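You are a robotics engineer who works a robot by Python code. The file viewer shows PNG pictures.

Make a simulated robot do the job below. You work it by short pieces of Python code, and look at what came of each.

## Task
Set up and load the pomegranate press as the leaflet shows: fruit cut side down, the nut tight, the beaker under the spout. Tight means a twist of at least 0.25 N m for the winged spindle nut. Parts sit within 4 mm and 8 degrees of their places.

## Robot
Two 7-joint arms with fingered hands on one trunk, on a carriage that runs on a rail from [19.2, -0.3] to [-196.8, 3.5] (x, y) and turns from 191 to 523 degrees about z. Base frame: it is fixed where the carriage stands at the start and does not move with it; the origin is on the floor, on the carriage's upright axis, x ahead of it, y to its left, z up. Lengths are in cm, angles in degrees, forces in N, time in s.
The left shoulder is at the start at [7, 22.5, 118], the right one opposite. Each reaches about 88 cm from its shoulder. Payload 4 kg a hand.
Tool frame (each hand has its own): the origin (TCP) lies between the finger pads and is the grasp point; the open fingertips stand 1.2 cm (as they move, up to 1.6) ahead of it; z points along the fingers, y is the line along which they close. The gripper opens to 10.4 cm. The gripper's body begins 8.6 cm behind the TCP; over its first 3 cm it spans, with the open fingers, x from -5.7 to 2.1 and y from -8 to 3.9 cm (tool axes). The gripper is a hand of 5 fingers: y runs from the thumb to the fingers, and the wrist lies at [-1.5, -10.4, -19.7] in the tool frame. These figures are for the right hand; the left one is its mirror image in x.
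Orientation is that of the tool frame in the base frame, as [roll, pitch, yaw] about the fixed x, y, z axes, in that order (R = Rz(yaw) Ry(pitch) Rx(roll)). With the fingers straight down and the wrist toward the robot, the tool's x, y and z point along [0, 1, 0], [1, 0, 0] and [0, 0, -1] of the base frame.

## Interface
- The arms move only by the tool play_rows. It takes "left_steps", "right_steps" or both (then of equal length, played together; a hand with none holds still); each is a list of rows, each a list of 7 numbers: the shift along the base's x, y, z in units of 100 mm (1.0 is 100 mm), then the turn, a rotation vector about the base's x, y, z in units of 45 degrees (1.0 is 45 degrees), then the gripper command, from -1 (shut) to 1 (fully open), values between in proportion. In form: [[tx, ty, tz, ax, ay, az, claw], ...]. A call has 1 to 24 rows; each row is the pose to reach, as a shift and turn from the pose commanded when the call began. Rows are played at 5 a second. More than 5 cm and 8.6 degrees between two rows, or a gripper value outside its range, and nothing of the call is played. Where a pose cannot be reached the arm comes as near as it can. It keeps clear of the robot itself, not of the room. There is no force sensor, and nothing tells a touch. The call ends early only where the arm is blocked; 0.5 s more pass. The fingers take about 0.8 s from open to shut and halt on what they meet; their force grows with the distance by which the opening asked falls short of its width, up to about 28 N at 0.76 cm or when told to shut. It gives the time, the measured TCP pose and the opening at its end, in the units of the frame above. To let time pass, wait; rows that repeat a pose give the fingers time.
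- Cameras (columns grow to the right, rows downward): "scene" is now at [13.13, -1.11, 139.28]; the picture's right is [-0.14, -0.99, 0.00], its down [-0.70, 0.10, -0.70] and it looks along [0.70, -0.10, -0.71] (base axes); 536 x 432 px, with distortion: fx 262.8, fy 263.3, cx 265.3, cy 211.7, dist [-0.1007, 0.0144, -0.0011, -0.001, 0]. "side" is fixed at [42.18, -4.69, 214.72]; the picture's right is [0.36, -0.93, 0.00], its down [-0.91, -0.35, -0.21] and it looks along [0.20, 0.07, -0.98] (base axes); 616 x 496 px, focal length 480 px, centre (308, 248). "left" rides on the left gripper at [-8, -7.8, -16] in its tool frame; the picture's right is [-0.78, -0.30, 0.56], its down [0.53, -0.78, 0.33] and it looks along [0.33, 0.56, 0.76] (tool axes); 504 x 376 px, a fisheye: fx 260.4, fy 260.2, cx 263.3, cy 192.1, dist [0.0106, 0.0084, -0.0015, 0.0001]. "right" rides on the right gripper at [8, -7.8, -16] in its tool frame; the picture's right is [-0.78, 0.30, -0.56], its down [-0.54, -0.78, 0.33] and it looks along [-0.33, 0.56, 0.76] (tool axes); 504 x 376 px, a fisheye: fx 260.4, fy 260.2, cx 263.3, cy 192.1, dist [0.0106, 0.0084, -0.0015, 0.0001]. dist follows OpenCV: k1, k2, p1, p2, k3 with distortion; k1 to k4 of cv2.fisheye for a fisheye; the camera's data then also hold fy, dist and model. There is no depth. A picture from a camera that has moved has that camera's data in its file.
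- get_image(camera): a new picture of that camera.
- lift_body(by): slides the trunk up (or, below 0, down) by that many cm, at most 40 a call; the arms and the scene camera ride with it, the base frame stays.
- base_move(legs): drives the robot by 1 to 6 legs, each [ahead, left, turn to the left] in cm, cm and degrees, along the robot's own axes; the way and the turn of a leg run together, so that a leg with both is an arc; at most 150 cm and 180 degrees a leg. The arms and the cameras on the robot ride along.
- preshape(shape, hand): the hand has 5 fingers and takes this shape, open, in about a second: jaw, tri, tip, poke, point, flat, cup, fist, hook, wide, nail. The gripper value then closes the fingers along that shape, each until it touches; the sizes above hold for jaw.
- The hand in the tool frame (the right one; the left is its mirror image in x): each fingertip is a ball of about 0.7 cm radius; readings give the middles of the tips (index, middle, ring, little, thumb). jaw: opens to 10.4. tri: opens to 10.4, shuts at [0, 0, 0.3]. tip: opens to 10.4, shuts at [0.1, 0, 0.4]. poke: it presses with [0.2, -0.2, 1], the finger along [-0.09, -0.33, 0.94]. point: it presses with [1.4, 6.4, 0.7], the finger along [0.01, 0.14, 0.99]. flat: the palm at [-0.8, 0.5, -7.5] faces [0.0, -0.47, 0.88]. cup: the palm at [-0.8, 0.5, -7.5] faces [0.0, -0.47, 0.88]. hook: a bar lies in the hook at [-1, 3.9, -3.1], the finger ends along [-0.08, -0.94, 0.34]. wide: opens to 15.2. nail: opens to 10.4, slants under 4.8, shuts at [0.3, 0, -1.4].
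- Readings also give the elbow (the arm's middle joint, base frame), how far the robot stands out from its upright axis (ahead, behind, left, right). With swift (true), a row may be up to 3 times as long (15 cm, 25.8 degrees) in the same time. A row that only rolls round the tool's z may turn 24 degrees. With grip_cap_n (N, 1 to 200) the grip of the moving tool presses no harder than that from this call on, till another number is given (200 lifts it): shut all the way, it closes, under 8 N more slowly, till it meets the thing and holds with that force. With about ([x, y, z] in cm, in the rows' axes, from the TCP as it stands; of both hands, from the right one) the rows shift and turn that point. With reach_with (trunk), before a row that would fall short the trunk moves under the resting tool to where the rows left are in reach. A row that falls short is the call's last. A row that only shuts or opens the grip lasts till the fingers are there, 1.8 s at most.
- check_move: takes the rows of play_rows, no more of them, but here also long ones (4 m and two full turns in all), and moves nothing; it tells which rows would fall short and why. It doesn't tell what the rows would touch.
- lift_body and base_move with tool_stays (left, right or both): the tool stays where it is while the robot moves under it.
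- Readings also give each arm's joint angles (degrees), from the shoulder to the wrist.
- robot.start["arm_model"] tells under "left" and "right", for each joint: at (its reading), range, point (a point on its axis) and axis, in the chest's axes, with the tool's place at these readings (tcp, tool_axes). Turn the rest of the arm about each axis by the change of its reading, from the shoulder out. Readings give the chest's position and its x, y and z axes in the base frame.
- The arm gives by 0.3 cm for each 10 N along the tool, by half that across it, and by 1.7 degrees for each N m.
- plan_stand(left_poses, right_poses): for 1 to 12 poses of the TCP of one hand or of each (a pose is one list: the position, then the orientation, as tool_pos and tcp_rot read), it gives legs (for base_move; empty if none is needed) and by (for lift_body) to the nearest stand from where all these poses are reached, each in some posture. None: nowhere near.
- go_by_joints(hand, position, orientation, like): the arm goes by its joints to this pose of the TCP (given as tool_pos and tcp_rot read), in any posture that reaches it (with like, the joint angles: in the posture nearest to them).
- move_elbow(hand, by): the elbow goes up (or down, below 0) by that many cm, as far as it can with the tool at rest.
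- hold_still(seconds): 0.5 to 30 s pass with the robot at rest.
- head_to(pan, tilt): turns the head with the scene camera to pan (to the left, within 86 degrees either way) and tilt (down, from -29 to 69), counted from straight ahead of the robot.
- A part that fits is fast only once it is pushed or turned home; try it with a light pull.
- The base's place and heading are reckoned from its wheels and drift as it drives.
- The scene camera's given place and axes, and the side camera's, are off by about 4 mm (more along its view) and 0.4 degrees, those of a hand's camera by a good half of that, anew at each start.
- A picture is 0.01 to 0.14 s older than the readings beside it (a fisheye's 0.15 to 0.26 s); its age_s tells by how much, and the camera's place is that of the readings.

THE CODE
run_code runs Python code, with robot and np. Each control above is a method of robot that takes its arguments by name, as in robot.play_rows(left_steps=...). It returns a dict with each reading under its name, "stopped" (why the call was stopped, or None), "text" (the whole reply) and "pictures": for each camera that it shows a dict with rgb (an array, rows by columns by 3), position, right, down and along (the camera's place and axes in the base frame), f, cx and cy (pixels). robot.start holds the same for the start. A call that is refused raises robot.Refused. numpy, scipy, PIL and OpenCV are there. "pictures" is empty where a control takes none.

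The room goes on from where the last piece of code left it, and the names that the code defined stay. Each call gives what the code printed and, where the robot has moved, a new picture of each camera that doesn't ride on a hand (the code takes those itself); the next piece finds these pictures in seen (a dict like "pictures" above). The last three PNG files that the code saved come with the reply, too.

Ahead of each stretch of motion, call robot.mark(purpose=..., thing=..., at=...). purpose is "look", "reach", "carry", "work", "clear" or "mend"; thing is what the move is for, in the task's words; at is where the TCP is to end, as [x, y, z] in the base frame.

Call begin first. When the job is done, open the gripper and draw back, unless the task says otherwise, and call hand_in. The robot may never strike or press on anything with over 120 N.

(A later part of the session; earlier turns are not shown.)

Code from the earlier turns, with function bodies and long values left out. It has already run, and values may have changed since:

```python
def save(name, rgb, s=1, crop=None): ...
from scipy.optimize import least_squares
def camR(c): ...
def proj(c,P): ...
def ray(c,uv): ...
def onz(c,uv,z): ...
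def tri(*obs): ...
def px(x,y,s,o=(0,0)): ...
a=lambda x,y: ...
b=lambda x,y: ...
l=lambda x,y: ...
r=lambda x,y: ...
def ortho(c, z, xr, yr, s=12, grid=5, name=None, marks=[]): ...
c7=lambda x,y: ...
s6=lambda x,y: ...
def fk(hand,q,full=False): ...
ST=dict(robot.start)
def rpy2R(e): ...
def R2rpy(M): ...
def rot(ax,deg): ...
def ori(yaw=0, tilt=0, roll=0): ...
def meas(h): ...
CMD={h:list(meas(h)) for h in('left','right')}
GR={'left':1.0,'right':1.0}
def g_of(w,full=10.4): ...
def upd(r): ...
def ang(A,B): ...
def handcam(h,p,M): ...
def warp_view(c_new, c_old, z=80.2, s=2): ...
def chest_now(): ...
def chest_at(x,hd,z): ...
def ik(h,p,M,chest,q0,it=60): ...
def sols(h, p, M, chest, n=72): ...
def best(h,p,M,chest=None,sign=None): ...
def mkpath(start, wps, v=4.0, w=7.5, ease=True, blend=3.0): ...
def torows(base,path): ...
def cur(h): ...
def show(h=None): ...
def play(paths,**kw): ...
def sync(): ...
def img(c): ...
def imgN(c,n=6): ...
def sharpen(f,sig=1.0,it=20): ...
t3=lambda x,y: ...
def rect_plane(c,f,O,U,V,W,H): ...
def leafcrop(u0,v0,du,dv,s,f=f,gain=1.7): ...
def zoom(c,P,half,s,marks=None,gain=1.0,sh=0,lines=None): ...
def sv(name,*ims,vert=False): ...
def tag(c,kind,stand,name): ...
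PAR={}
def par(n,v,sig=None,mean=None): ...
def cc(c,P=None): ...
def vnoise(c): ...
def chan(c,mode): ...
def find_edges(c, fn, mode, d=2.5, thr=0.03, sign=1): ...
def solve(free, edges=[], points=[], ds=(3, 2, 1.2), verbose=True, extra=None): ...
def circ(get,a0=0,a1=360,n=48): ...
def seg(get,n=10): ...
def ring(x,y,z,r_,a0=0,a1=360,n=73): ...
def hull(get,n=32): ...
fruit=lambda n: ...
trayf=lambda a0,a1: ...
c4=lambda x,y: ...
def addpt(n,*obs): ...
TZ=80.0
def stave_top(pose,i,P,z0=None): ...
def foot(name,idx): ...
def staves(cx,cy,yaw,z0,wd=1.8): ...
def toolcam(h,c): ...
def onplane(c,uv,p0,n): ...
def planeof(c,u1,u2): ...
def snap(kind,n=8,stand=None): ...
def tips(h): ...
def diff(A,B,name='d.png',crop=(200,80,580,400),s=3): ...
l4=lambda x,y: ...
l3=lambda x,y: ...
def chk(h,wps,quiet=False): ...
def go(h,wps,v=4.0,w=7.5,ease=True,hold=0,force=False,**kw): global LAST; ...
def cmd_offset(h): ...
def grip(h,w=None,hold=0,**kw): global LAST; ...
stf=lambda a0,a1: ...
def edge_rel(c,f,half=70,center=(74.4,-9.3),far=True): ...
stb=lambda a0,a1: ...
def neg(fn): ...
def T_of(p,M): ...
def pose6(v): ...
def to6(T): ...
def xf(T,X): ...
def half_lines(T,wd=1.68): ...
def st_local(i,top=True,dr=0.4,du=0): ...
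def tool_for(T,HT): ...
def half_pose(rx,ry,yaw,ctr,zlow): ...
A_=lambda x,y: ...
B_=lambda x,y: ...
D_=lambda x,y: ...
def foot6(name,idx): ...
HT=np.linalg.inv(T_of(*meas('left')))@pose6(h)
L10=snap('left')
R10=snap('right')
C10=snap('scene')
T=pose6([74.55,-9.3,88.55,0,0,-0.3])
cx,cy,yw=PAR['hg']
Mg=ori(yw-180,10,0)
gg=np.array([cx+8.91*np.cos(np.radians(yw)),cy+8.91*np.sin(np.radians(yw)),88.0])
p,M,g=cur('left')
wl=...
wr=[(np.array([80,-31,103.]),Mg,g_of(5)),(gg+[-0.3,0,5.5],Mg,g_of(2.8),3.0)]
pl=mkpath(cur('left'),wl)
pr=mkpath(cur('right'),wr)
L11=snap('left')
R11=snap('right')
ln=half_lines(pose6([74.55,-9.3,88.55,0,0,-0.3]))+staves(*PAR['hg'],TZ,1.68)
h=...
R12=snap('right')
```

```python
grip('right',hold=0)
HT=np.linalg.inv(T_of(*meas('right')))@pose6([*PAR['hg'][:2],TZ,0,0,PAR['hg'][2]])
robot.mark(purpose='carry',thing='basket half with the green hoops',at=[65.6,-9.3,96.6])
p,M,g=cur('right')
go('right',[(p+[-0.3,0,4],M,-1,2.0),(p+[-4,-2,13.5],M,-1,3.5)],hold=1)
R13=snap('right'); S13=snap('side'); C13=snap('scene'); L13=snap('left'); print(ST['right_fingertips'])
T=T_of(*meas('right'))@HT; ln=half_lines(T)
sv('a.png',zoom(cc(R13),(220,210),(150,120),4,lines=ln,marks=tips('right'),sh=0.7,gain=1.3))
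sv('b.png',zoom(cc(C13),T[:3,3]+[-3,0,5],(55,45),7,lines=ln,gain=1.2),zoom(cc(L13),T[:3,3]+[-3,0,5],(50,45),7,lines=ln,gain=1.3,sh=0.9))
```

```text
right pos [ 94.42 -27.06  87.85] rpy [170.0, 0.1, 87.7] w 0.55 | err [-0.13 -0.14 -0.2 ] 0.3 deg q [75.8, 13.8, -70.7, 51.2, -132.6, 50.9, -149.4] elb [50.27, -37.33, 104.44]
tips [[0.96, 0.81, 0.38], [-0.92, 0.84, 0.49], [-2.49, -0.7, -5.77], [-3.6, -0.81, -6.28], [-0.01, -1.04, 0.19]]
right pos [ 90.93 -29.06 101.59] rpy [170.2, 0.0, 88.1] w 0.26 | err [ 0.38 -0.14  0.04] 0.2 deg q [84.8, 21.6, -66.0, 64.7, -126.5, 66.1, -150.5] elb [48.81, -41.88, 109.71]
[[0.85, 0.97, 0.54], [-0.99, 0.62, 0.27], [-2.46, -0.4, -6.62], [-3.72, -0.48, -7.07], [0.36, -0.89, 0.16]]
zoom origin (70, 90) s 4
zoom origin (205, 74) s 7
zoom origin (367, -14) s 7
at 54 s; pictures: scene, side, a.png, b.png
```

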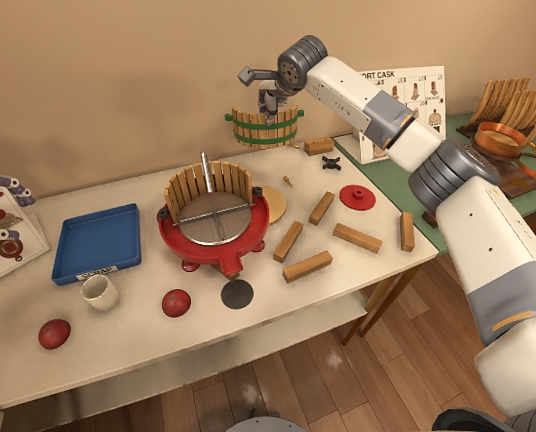

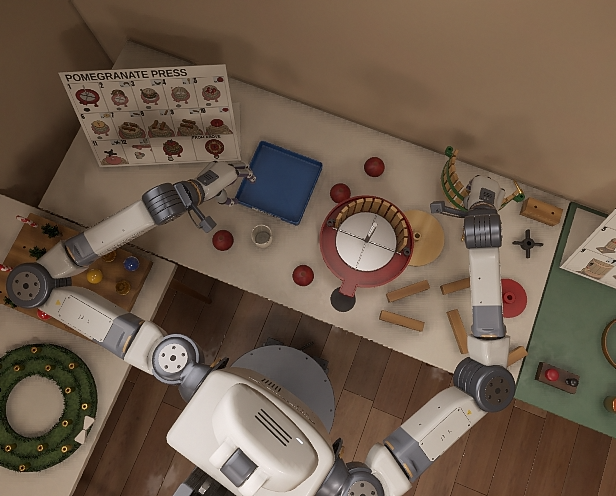

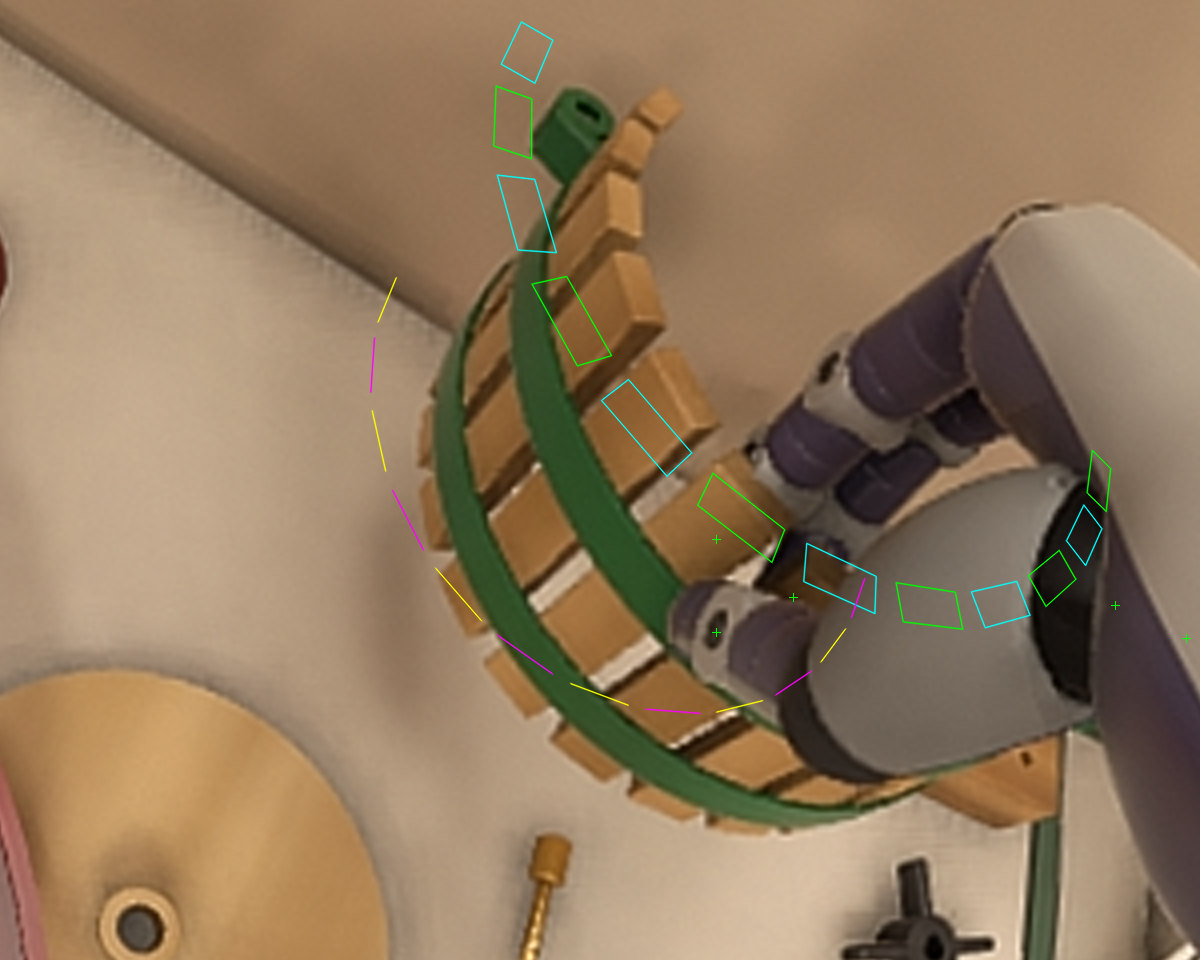

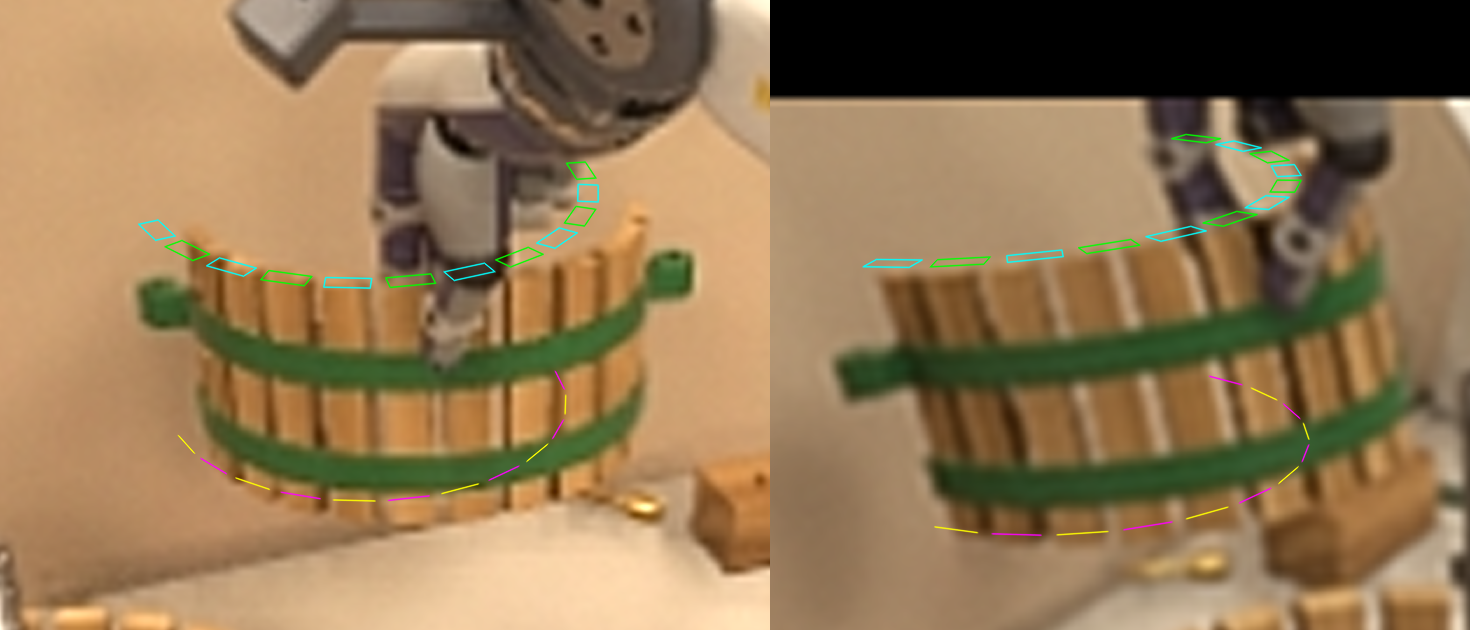

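```python
PAR['h6']=to6(T)+[0,-2,-1,0,-8,-14]
A_=lambda x,y:px(x,y,4,(70,90)); B_=lambda x,y:px(x,y,7,(205,74)); D_=lambda x,y:px(x-770,y,7,(367,-14))
GL=np.array([0,-10.7,6.75]); GRt=np.array([0,10.7,6.75])   # green lug hole tops in the half's frame (stave 0 side first)
ob=[(R13,st_local(i),A_(*q)) for i,q in[(0,(660,108)),(1,(632,146)),(2,(624,207)),(3,(640,288)),(4,(686,388)),(5,(752,490))]]+[(R13,GL,A_(587,110))]
ob+=[(R13,st_local(i,False,0.8),A_(*q)) for i,q in[(4,(503,690)),(5,(578,762)),(6,(660,808))]]
ob+=[(C13,GL-[0,0,0.7],B_(160,303)),(C13,GRt-[0,0,0.7],B_(672,273)),(L13,GL-[0,0,0.7],D_(866,372)),(C13,st_local(11),B_(637,218))]
ob+=[(S13,GL,(450,150)),(S13,GRt,(520,197))]
solve(['h6'],[],[(c,(lambda P,X=X:xf(pose6(P['h6']),X)),np.array(uv,float),0.8) for c,X,uv in ob])
T=pose6(PAR['h6']); ln=half_lines(T)+[xf(T,ring(*q,1.05)) for q in(GL,GRt)]
print('tips in half frame',xf(np.linalg.inv(T),tips('right')), 'tilt',np.degrees(np.arccos(T[2,2])))
print('feet z',[float(round(xf(T,st_local(i,False))[2],2)) for i in range(12)])
sv('a.png',zoom(cc(R13),(240,210),(90,100),4,lines=ln,marks=tips('right'),sh=0.7,gain=1.3),zoom(cc(C13),T[:3,3]+[-3,0,5],(50,40),7,lines=ln,gain=1.2))
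```

```text
h6 [ 97.85 -30.86  92.35  -1.45 -14.62 165.39] +- [0.23 0.15 0.15 0.66 0.99 0.82]
points Ri30:8.4 Ri30:4.4 Ri30:0.5 Ri30:4.7 Ri30:8.5 Ri30:12.1 Ri30:14.4 Ri30:21.3 Ri30:21.5 Ri30:20.3 Sc32:0.9 Sc32:2.9 Le33:1.3 Sc32:0.9 Si31:0.3 Si31:0.8
tips in half frame [[ 8.35 -1.23  6.96]
 [ 8.37  0.64  7.22]
 [11.79  2.41 13.21]
 [11.77  3.66 13.69]
 [10.05 -0.33  6.6 ]] tilt 14.685716633433934
feet z [92.92, 93.45, 93.92, 94.28, 94.52, 94.61, 94.55, 94.35, 94.02, 93.58, 93.06, 92.49]
zoom origin (150, 110) s 4
zoom origin (219, 86) s 7
at 54 s; pictures: a.png
```

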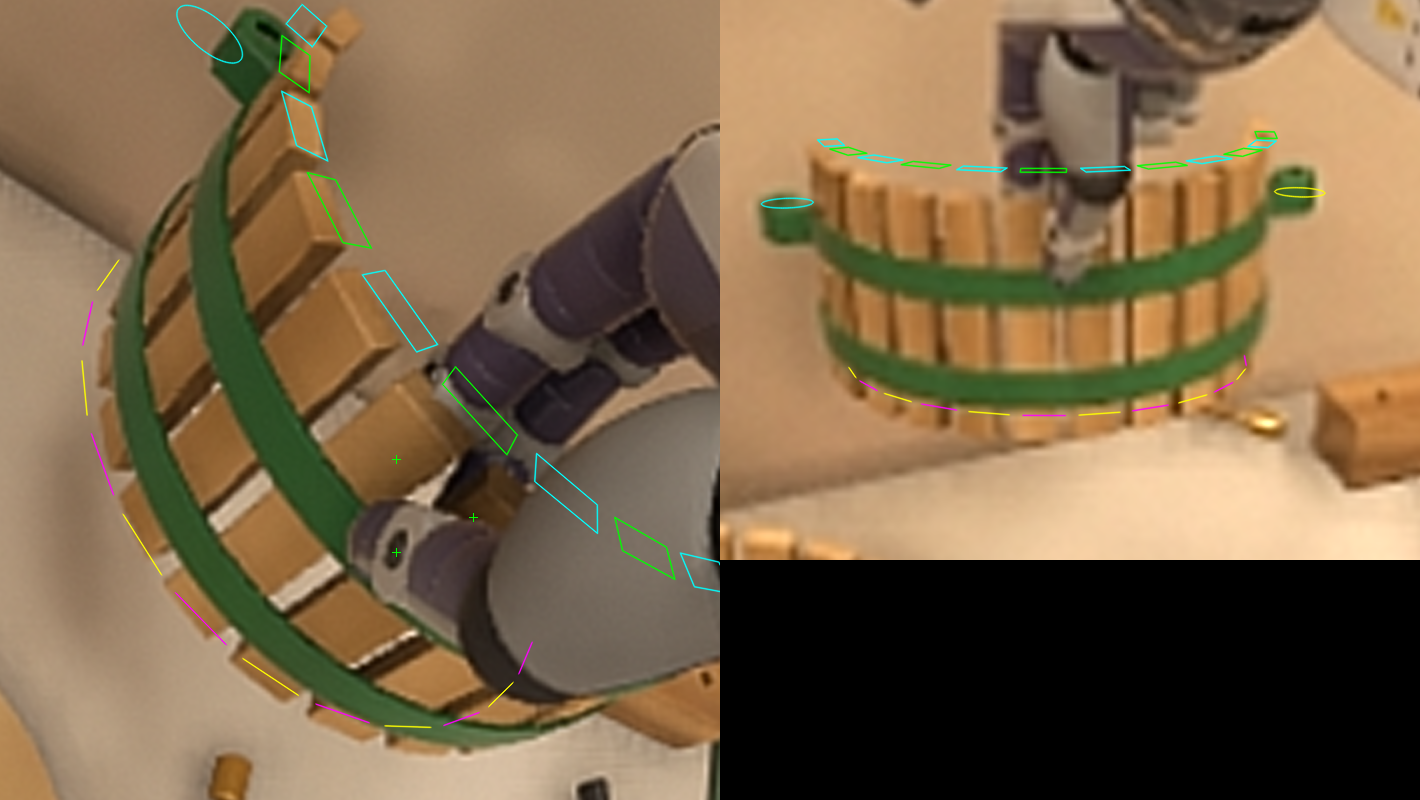

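```python
def fit6(ob,x0,prior=None):
    K={}
    for c,_,_ in ob: K[c['name']]=cc(c)
    def f(x):
        r_=np.concatenate([proj(K[c['name']],xf(pose6(x),X))[0]-uv for c,X,uv in ob])
        return r_ if prior is None else np.concatenate([r_,0.6*(x-x0)/prior])
    s_=least_squares(f,x0); s_=least_squares(f,s_.x,loss='soft_l1',f_scale=0.7)
    print('pose',s_.x,'res',np.linalg.norm(s_.fun[:2*len(ob)].reshape(-1,2),axis=1).round(1)); return s_.x
PAR['h6']=fit6(ob,PAR['h6'])
T=pose6(PAR['h6']); ln=half_lines(T)+[xf(T,ring(*q,1.05)) for q in(GL,GRt)]
print('tips in half frame',xf(np.linalg.inv(T),tips('right')), 'tilt',np.degrees(np.arccos(T[2,2])))
print('feet z',[float(round(xf(T,st_local(i,False))[2],2)) for i in range(12)])
sv('a.png',zoom(cc(R13),(240,210),(90,100),4,lines=ln,marks=tips('right'),sh=0.7,gain=1.3),zoom(cc(C13),T[:3,3]+[-3,0,5],(50,40),7,lines=ln,gain=1.2))
```

```text
pose [ 97.49 -33.37  95.13  11.37  -3.76 157.62] res [ 1.2  1.6  1.5  0.4  2.4  8.   5.3  8.6  6.2  2.1  6.5 13.8  4.3 13.6  5.8  9. ]
tips in half frame [[ 7.4  -1.49  6.04]
 [ 7.14  0.37  5.89]
 [ 9.1   3.75 11.84]
 [ 8.83  5.05 12.04]
 [ 9.01 -0.4   5.77]] tilt 11.962764823665033
feet z [93.49, 93.76, 94.12, 94.54, 95.01, 95.48, 95.93, 96.33, 96.64, 96.86, 96.97, 96.95]
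zoom origin (150, 110) s 4
zoom origin (228, 76) s 7
at 54 s; pictures: a.png
```

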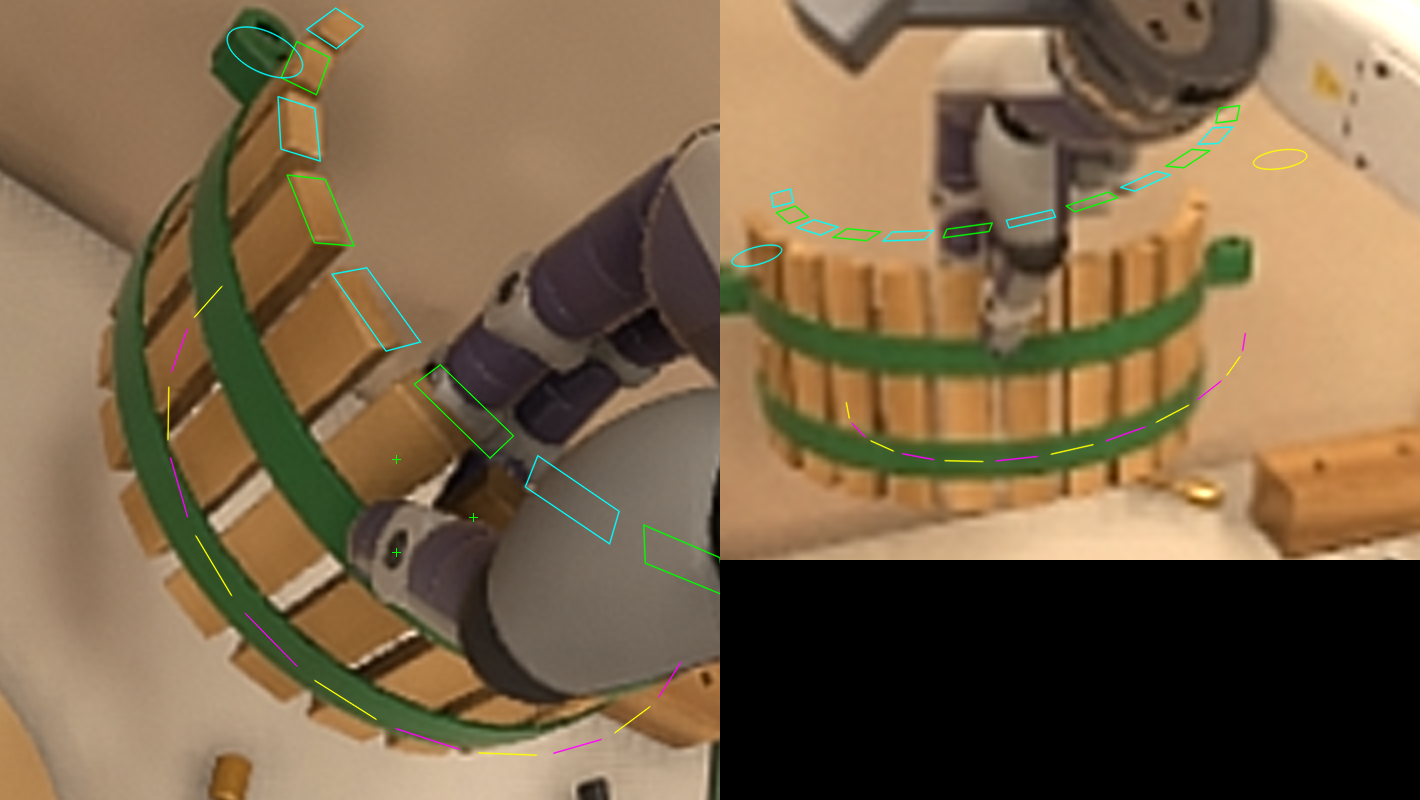

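```python
for k_,i in zip((7,8,9),(5,6,7)): ob[k_]=(R13,st_local(i,False,0.8),ob[k_][2])
PAR['h6']=fit6(ob,np.array([98,-31,92.5,0,-8,165.]))
T=pose6(PAR['h6']); ln=half_lines(T)+[xf(T,ring(*q,1.05)) for q in(GL,GRt)]
print('tips in half frame',xf(np.linalg.inv(T),tips('right')), 'tilt',np.degrees(np.arccos(T[2,2])))
print('feet z',[float(round(xf(T,st_local(i,False))[2],2)) for i in range(12)])
sv('a.png',zoom(cc(R13),(240,210),(90,100),4,lines=ln,marks=tips('right'),sh=0.7,gain=1.3),zoom(cc(C13),T[:3,3]+[-3,0,5],(50,40),7,lines=ln,gain=1.2))
```

```text
pose [ 98.61 -32.07  92.73   1.82  -7.03 158.18] res [0.9 0.5 0.4 0.2 0.  1.3 2.6 0.6 0.5 0.9 4.1 3.9 1.1 3.6 5.9 4.3]
tips in half frame [[ 8.53 -0.86  7.53]
 [ 8.3   1.01  7.71]
 [10.65  3.34 14.02]
 [10.42  4.59 14.44]
 [10.15  0.24  7.36]] tilt 7.261230630392314
feet z [92.63, 92.92, 93.19, 93.44, 93.64, 93.78, 93.85, 93.85, 93.78, 93.63, 93.43, 93.18]
zoom origin (150, 110) s 4
zoom origin (222, 83) s 7
at 54 s; pictures: a.png
```

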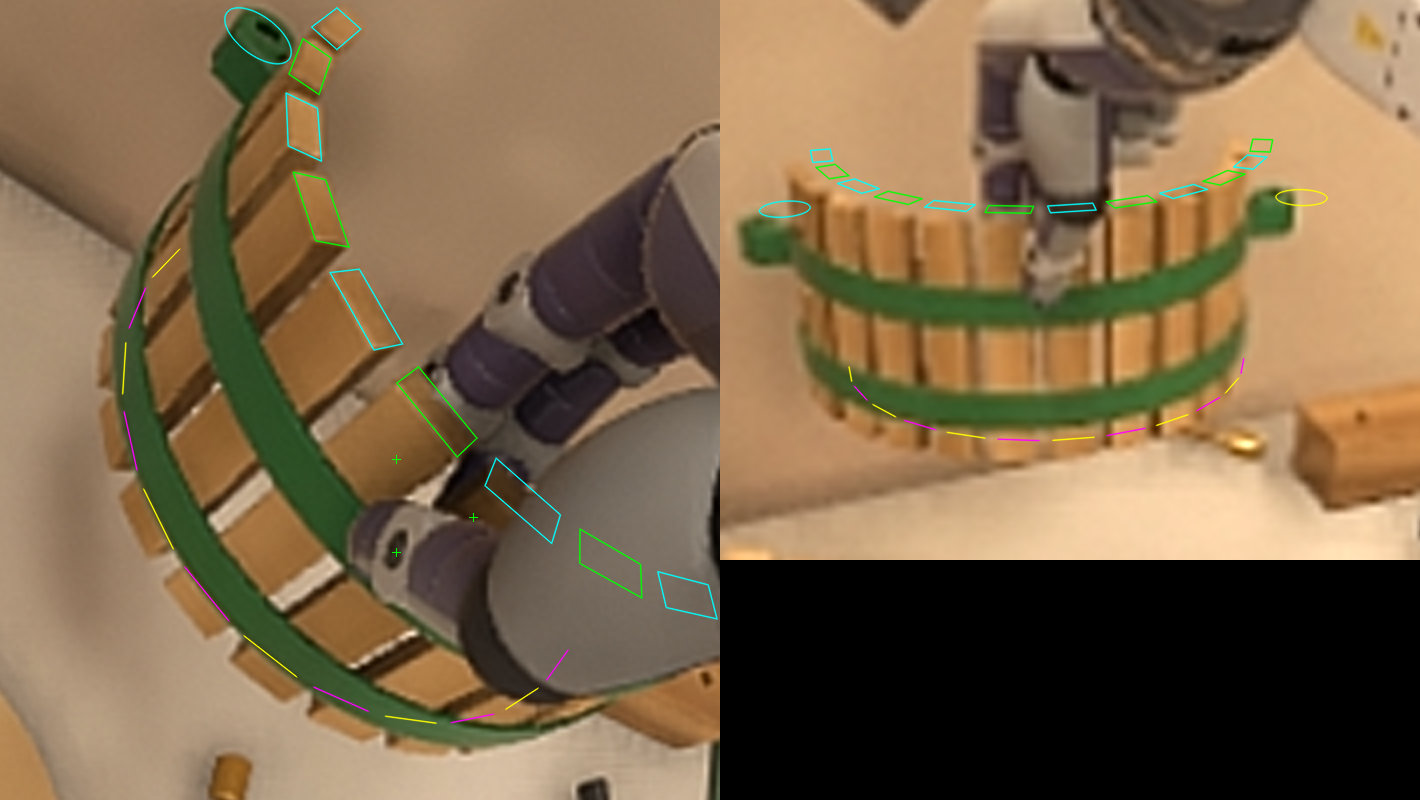

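```python
HT=np.linalg.inv(T_of(*meas('right')))@pose6([98.3,-31.4,92.5,0.5,-8,162])
wps=[(*tool_for(pose6([88,-28,99.5,0,-7,168]),HT),-1),(*tool_for(pose6([72,-22,99.8,0,-6,176]),HT),-1),(*tool_for(pose6([68.5,-13,98,0,-5,180]),HT),-1),(*tool_for(pose6([70.8,-9.3,92.5,0,-5,180]),HT),-1,2.0)]
for w_ in wps: print(w_[0],R2rpy(w_[1]))
go('right',wps,v=3.2,w=5,hold=3)
R14=snap('right'); S14=snap('side'); C14=snap('scene'); L14=snap('left'); print(ST['right_fingertips'])
T=T_of(*meas('right'))@HT; ln=half_lines(T)+[xf(T,ring(*q,1.05)) for q in(GL,GRt)]
sv('a.png',zoom(cc(R14),(220,210),(150,120),4,lines=ln,sh=0.7,gain=1.3))
sv('b.png',zoom(cc(C14),T[:3,3]+[-3,0,5],(65,55),6,lines=ln,gain=1.2),zoom(cc(L14),(455,150),(49,70),7,lines=ln,gain=1.3,sh=0.9))
```

```text
[ 80.26 -26.48 108.45] [169.1   -0.2   94.04]
[ 63.97 -21.56 108.61] [168.14   0.08 102.04]
[ 60.3  -13.12 106.67] [167.18   0.35 106.03]
[ 62.6   -9.42 101.17] [167.18   0.35 106.03]
right pos [ 62.66  -9.35 101.22] rpy [167.2, 0.5, 105.7] w 0.22 | err [0.06 0.07 0.05] 0.4 deg q [81.7, 28.0, -69.2, 131.1, -131.5, 89.4, -114.4] elb [46.45, -44.75, 108.61]
[[1.03, 0.79, 0.47], [-0.82, 0.76, 0.41], [-2.53, -0.45, -6.51], [-3.72, -0.48, -7.07], [-0.04, -0.91, 0.15]]
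zoom origin (70, 90) s 4
zoom origin (152, 154) s 6
zoom origin (406, 80) s 7
at 58 s; pictures: scene, side, a.png, b.png
```

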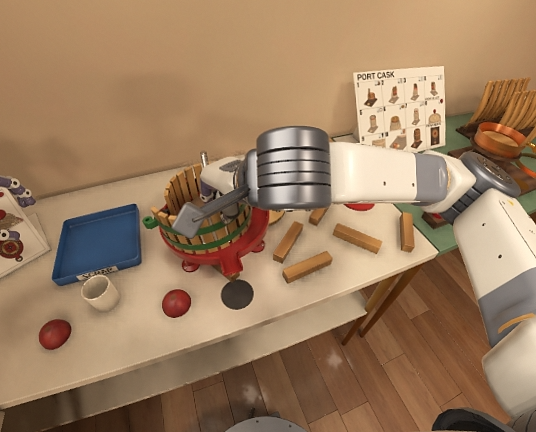

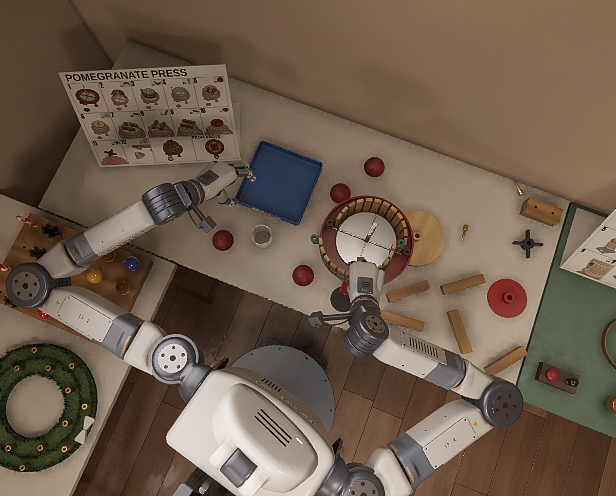

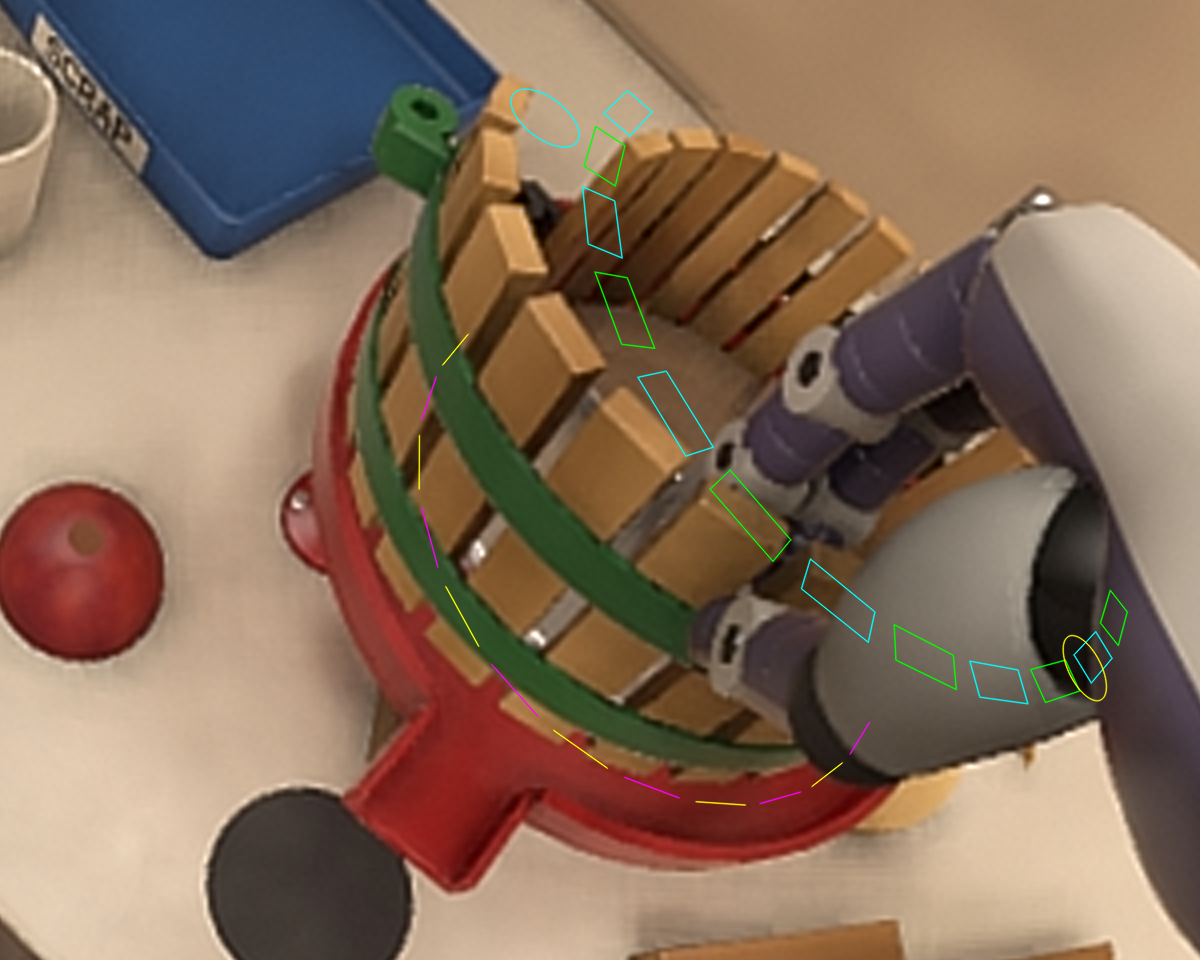

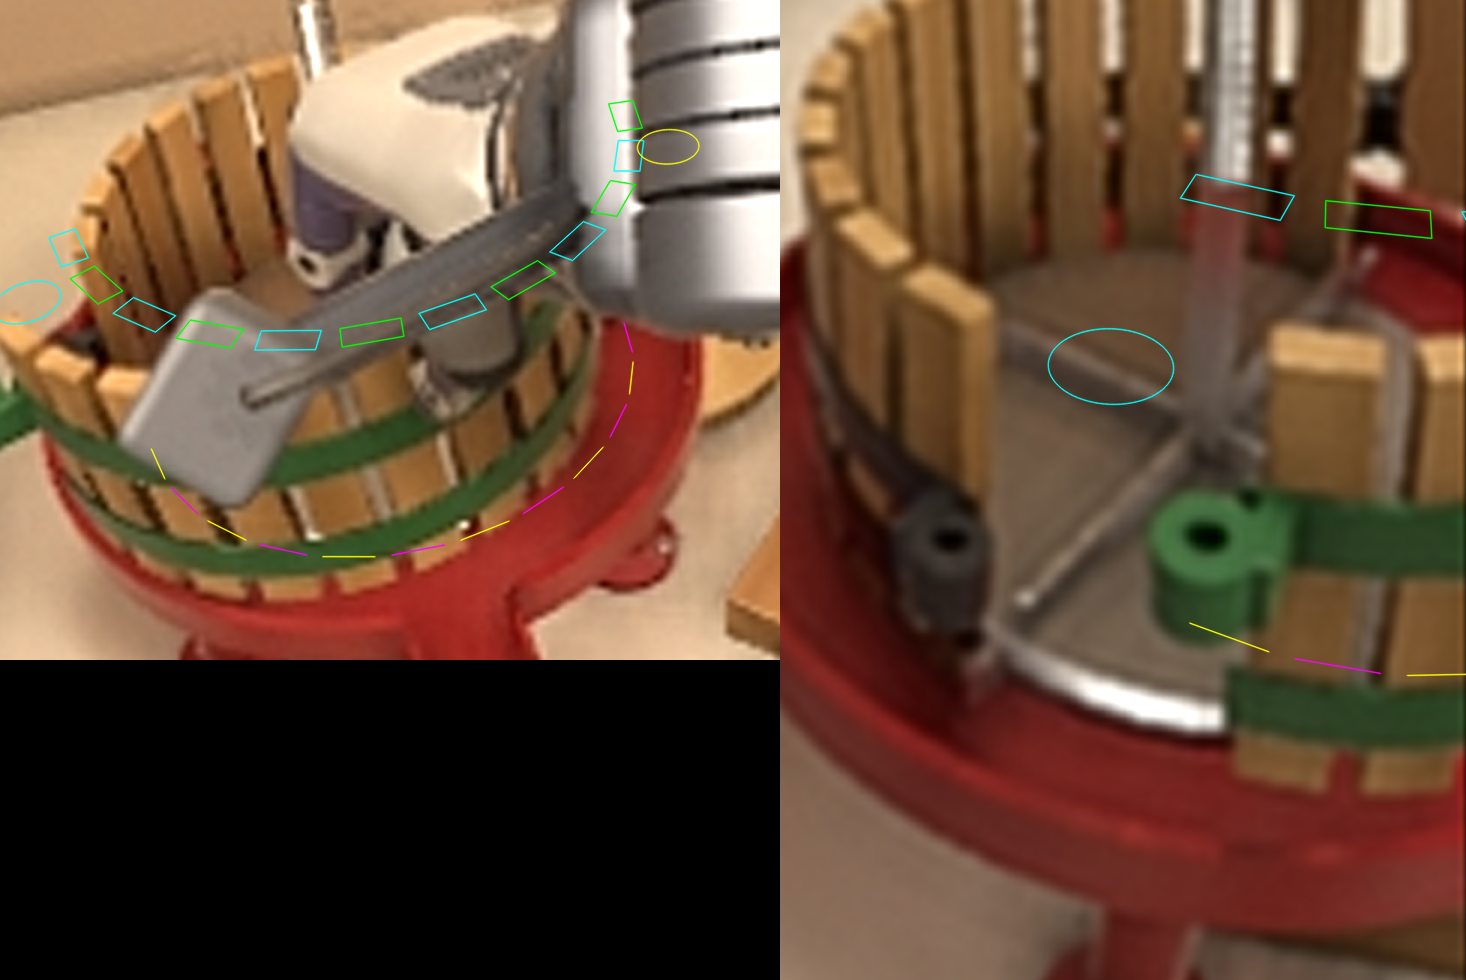

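```python
A_=lambda x,y:px(x,y,4,(70,90)); B_=lambda x,y:px(x,y,6,(152,154)); D_=lambda x,y:px(x-780,y,7,(406,80))
ob=[(R14,st_local(i),A_(*q)) for i,q in[(0,(510,100)),(1,(499,160)),(2,(517,238)),(3,(565,333)),(4,(647,429))]]+[(R14,GL,A_(424,107))]
ob+=[(R14,st_local(i,False,0.8),A_(*q)) for i,q in[(3,(392,587)),(4,(455,662)),(5,(532,723))]]
ob+=[(L14,GL,D_(1207,536)),(L14,st_local(0),D_(1327,341)),(L14,st_local(0,False,0.8),D_(1280,781)),(L14,st_local(1,False,0.8),D_(1408,793))]
PAR['h6']=fit6(ob,np.array([70.5,-7.3,92,0,-5,194.]))
T=pose6(PAR['h6']); ln=half_lines(T)+[xf(T,ring(*q,1.05)) for q in(GL,GRt)]
print('tips in half frame',xf(np.linalg.inv(T),tips('right')), 'tilt',np.degrees(np.arccos(T[2,2])))
print('feet z',[float(round(xf(T,st_local(i,False))[2],2)) for i in range(12)],'lugs',xf(T,GL),xf(T,GRt))
print('black L lug',tri((cc(L14),D_(950,540)),(cc(R10),px(840-744,297,6,(-6,24))),(cc(C10),px(87,395,6,(149,147)))))
print('black R lug',tri((cc(R10),px(1448-744,555,6,(-6,24))),(cc(C10),px(655,252,6,(149,147)))))
sv('a.png',zoom(cc(R14),(220,210),(90,110),4,lines=ln,sh=0.7,gain=1.3),zoom(cc(S14),T[:3,3]+[0,0,5],(60,55),7,lines=ln,gain=1.3))
```

```text
pose [ 71.2   -7.61  92.87   4.76  -4.06 195.69] res [0.9 0.3 0.5 0.5 0.2 2.9 1.1 0.8 0.2 0.3 0.6 1.7 2.3]
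tips in half frame [[ 8.37 -1.03  7.6 ]
 [ 8.42  0.82  7.51]
 [11.58  2.99 13.64]
 [11.77  4.21 14.07]
 [10.09  0.02  7.33]] tilt 6.2593820284632935
feet z [92.24, 92.44, 92.68, 92.93, 93.17, 93.4, 93.59, 93.73, 93.81, 93.84, 93.8, 93.69] lugs [68.56  3.31 98.69] [ 74.45 -17.19 100.46]
black L lug (array([74.69,  1.44, 93.88]), array([1.12, 1.14, 1.12]))
black R lug (array([ 74.26, -19.82,  94.2 ]), array([0.06, 0.04]))
zoom origin (130, 100) s 4
zoom origin (299, 188) s 7
at 58 s; pictures: a.png
```

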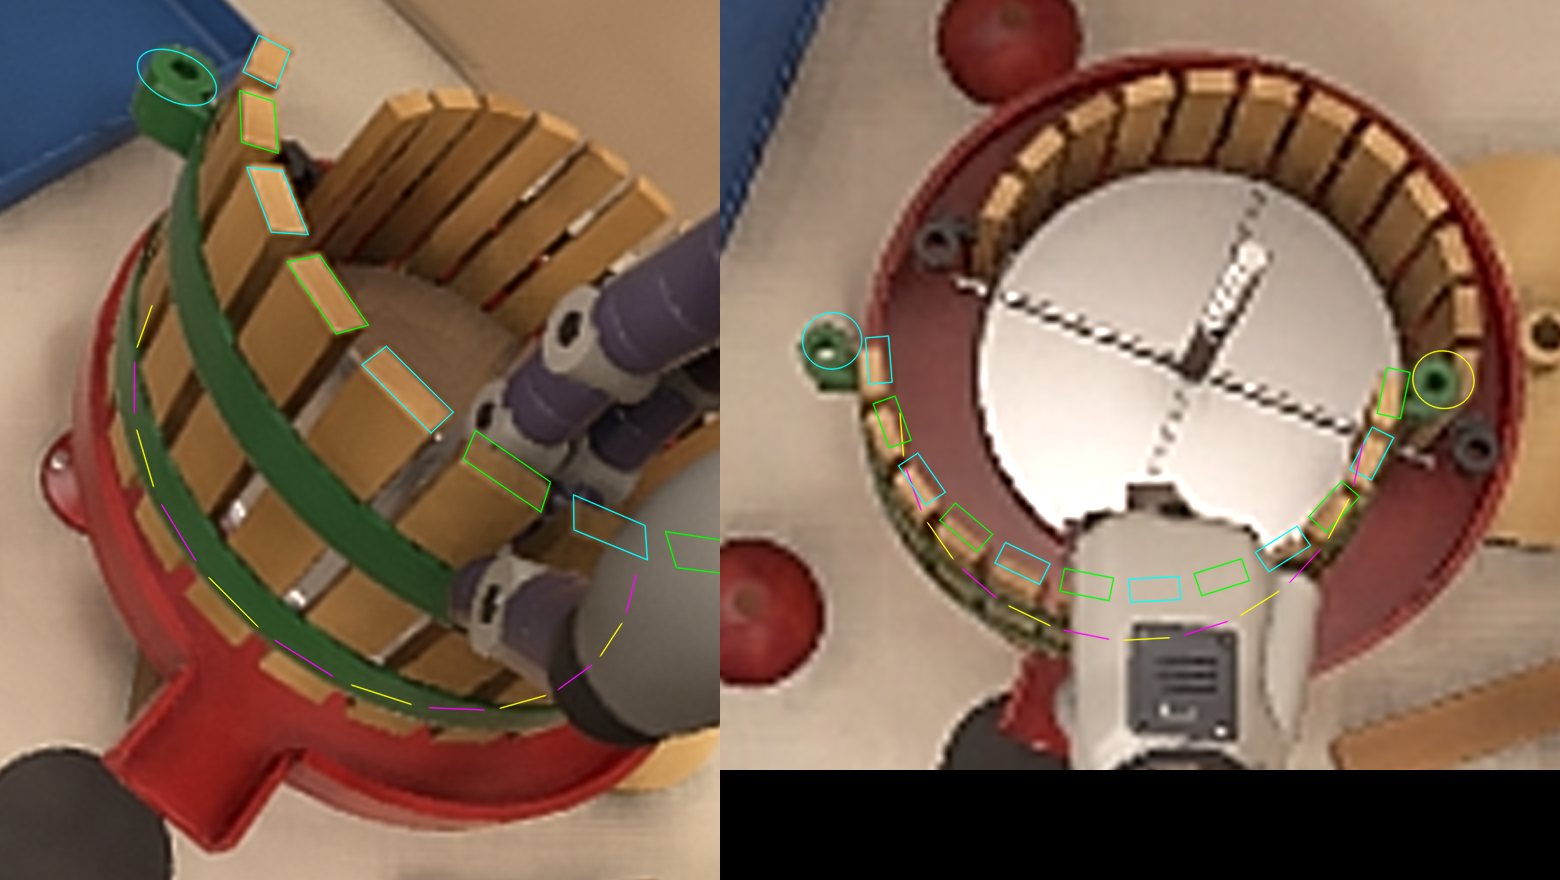

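```python
HT=np.linalg.inv(T_of(*meas('right')))@pose6(PAR['h6']+[-0.1,0.05,0,0,0,0])
wps=[(*tool_for(pose6([71.3,-9.0,92.5,2,-2,184]),HT),-1,1.0),(*tool_for(pose6([73.1,-9.25,90.6,0,0,179.6]),HT),-1,0.8)]
for w_ in wps: print(w_[0],R2rpy(w_[1]))
go('right',wps,w=2.2,hold=3)
R15=snap('right'); S15=snap('side'); C15=snap('scene'); L15=snap('left'); print(ST['right_fingertips'])
GL[2]=GRt[2]=6.95
T=T_of(*meas('right'))@HT; ln=half_lines(T)+[xf(T,ring(*q,1.0)) for q in(GL,GRt)]
sv('a.png',zoom(cc(R15),(220,210),(90,110),4,lines=ln,sh=0.7,gain=1.3),zoom(cc(S15),T[:3,3]+[0,0,5],(60,55),7,lines=ln,gain=1.3))
sv('b.png',zoom(cc(L15),(455,150),(49,70),7,lines=ln,gain=1.3,sh=0.9))
```

```text
[ 62.41  -9.44 100.56] [165.14  -2.26  93.89]
[63.92 -9.27 98.34] [163.14  -4.26  89.57]
right pos [63.96 -9.28 98.22] rpy [163.3, -4.4, 89.5] w 0.26 | err [ 0.04 -0.01 -0.12] 0.2 deg q [79.8, 24.5, -77.5, 131.8, -146.1, 97.1, -94.7] elb [47.6, -43.15, 107.33]
[[0.65, 0.87, 0.43], [-1.0, 0.57, 0.26], [-2.53, -0.45, -6.51], [-3.72, -0.48, -7.07], [0.21, -0.97, 0.21]]
zoom origin (130, 100) s 4
zoom origin (307, 185) s 7
zoom origin (406, 80) s 7
at 61 s; pictures: scene, side, a.png, b.png
```

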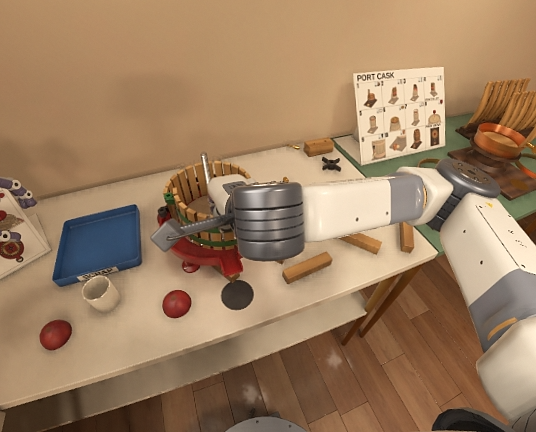

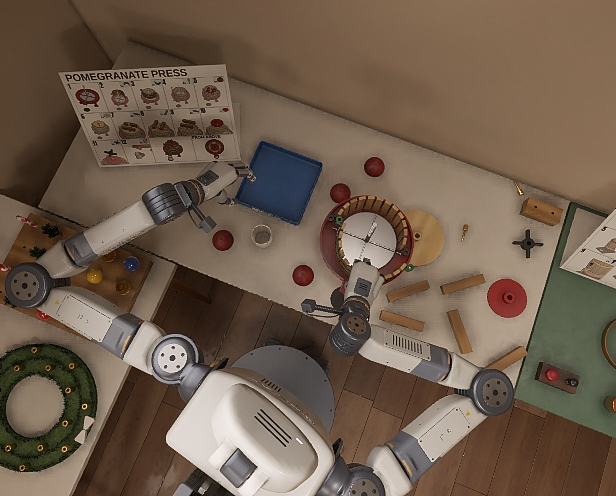

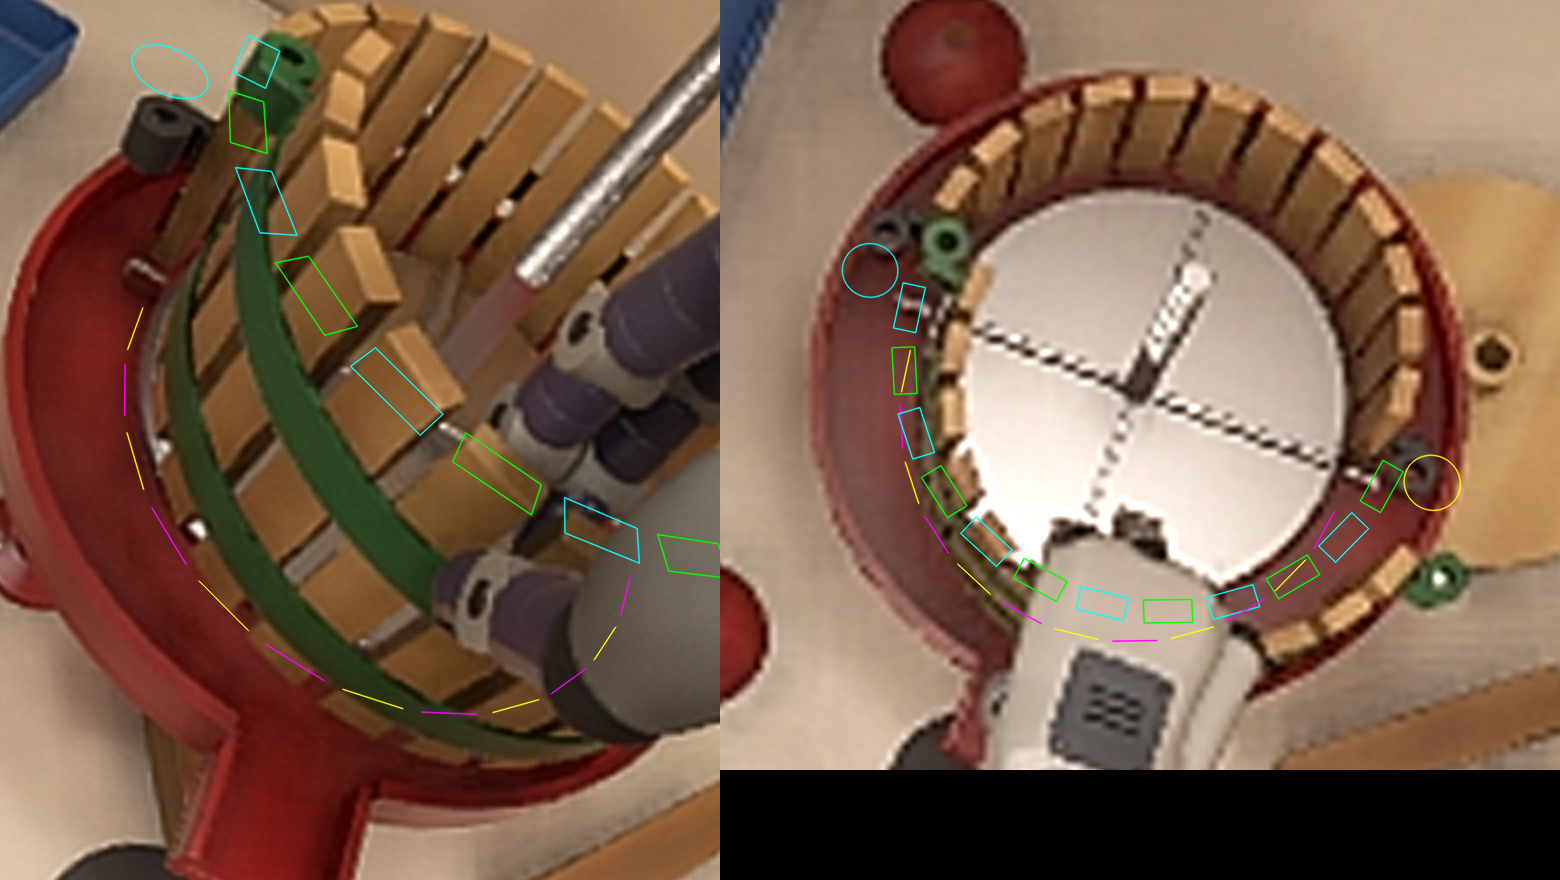

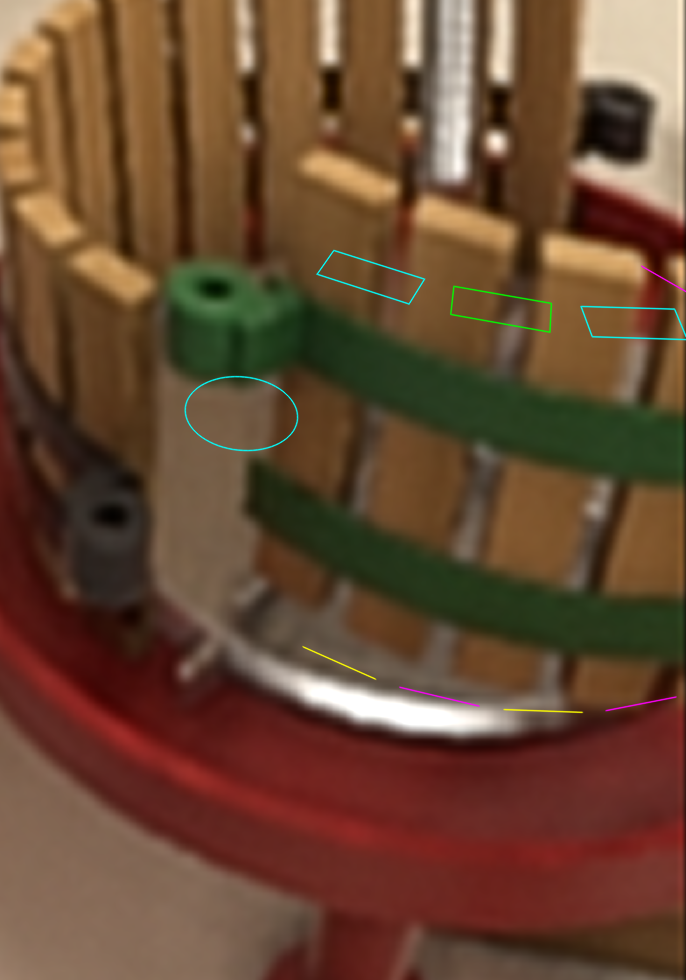

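```python
A_=lambda x,y:px(x,y,4,(130,100)); B_=lambda x,y:px(x-720,y,7,(307,185)); D_=lambda x,y:px(x,y,7,(406,80))
ob=[(R15,st_local(i),A_(*q)) for i,q in[(0,(367,52)),(1,(344,100)),(2,(344,172)),(3,(367,264)),(4,(426,366))]]+[(R15,GL,A_(291,55))]
ob+=[(R15,st_local(i,False,0.8),A_(*q)) for i,q in[(5,(277,655)),(6,(352,722))]]
ob+=[(L15,GL,D_(213,288)),(L15,st_local(0),D_(350,176)),(L15,st_local(1),D_(465,218)),(L15,st_local(2),D_(593,256)),(S15,GL,B_(946,241)),(S15,GRt,B_(1440,577)),(S15,st_local(11),B_(1395,572)),(S15,st_local(10),B_(1347,613))]
PAR['h6']=fit6(ob,np.array([72,-11,90.6,0,0,165.]))
T=pose6(PAR['h6']); ln=half_lines(T)+[xf(T,ring(*q,1.0)) for q in(GL,GRt)]
print('tips in half frame',xf(np.linalg.inv(T),tips('right')), 'tilt',np.degrees(np.arccos(T[2,2])))
print('feet z',[float(round(xf(T,st_local(i,False))[2],2)) for i in range(12)],'lugs',xf(T,GL),xf(T,GRt))
BLt=np.array([0,10.7,5.4]); BRt=np.array([0,-10.7,5.4])
ob=[(L15,BLt,D_(111,515)),(L15,st_local(11),D_(112,275)),(L15,st_local(10),D_(48,222)),(R15,BLt,A_(168,116)),(S15,BRt,B_(1414,468))]+[(S15,st_local(i),B_(*q)) for i,q in[(0,(1405,395)),(1,(1410,330)),(2,(1402,268)),(3,(1378,210)),(4,(1338,160)),(5,(1290,122)),(6,(1232,97)),(7,(1170,87)),(8,(1108,92)),(9,(1048,112)),(10,(997,143)),(11,(955,188))]]
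par('b6',fit6(ob,np.array([75.3,-9.3,88.5,0,0,-3.]),prior=np.array([3,3,0.05,0.2,0.2,20])))
ln+=half_lines(pose6(PAR['b6']))
sv('a.png',zoom(cc(R15),(220,210),(90,110),4,lines=ln,sh=0.7,gain=1.3),zoom(cc(S15),T[:3,3]+[2,2,5],(60,55),7,lines=ln,gain=1.3))
```

```text
pose [ 72.98 -10.94  90.85  -2.82   1.4  166.14] res [0.2 0.5 0.9 0.2 0.7 0.2 2.1 0.4 3.2 3.1 2.4 2.9 1.2 1.5 0.9 0.8]
tips in half frame [[ 8.19 -0.68  7.44]
 [ 8.14  1.01  7.47]
 [10.37  3.32 13.7 ]
 [10.26  4.54 14.19]
 [ 9.88  0.16  7.17]] tilt 3.1452031494509654
feet z [91.25, 91.16, 91.06, 90.94, 90.81, 90.69, 90.58, 90.48, 90.41, 90.37, 90.36, 90.38] lugs [75.28 -0.85 98.31] [ 70.18 -21.61  97.26]
pose [75.06 -9.   88.46 -0.09  0.02 -4.87] res [0.6 1.  1.3 3.3 0.4 0.7 0.  0.2 0.2 0.2 0.1 0.2 0.4 0.6 0.7 0.4 0.4]
zoom origin (130, 100) s 4
zoom origin (308, 178) s 7
at 61 s; pictures: a.png
```

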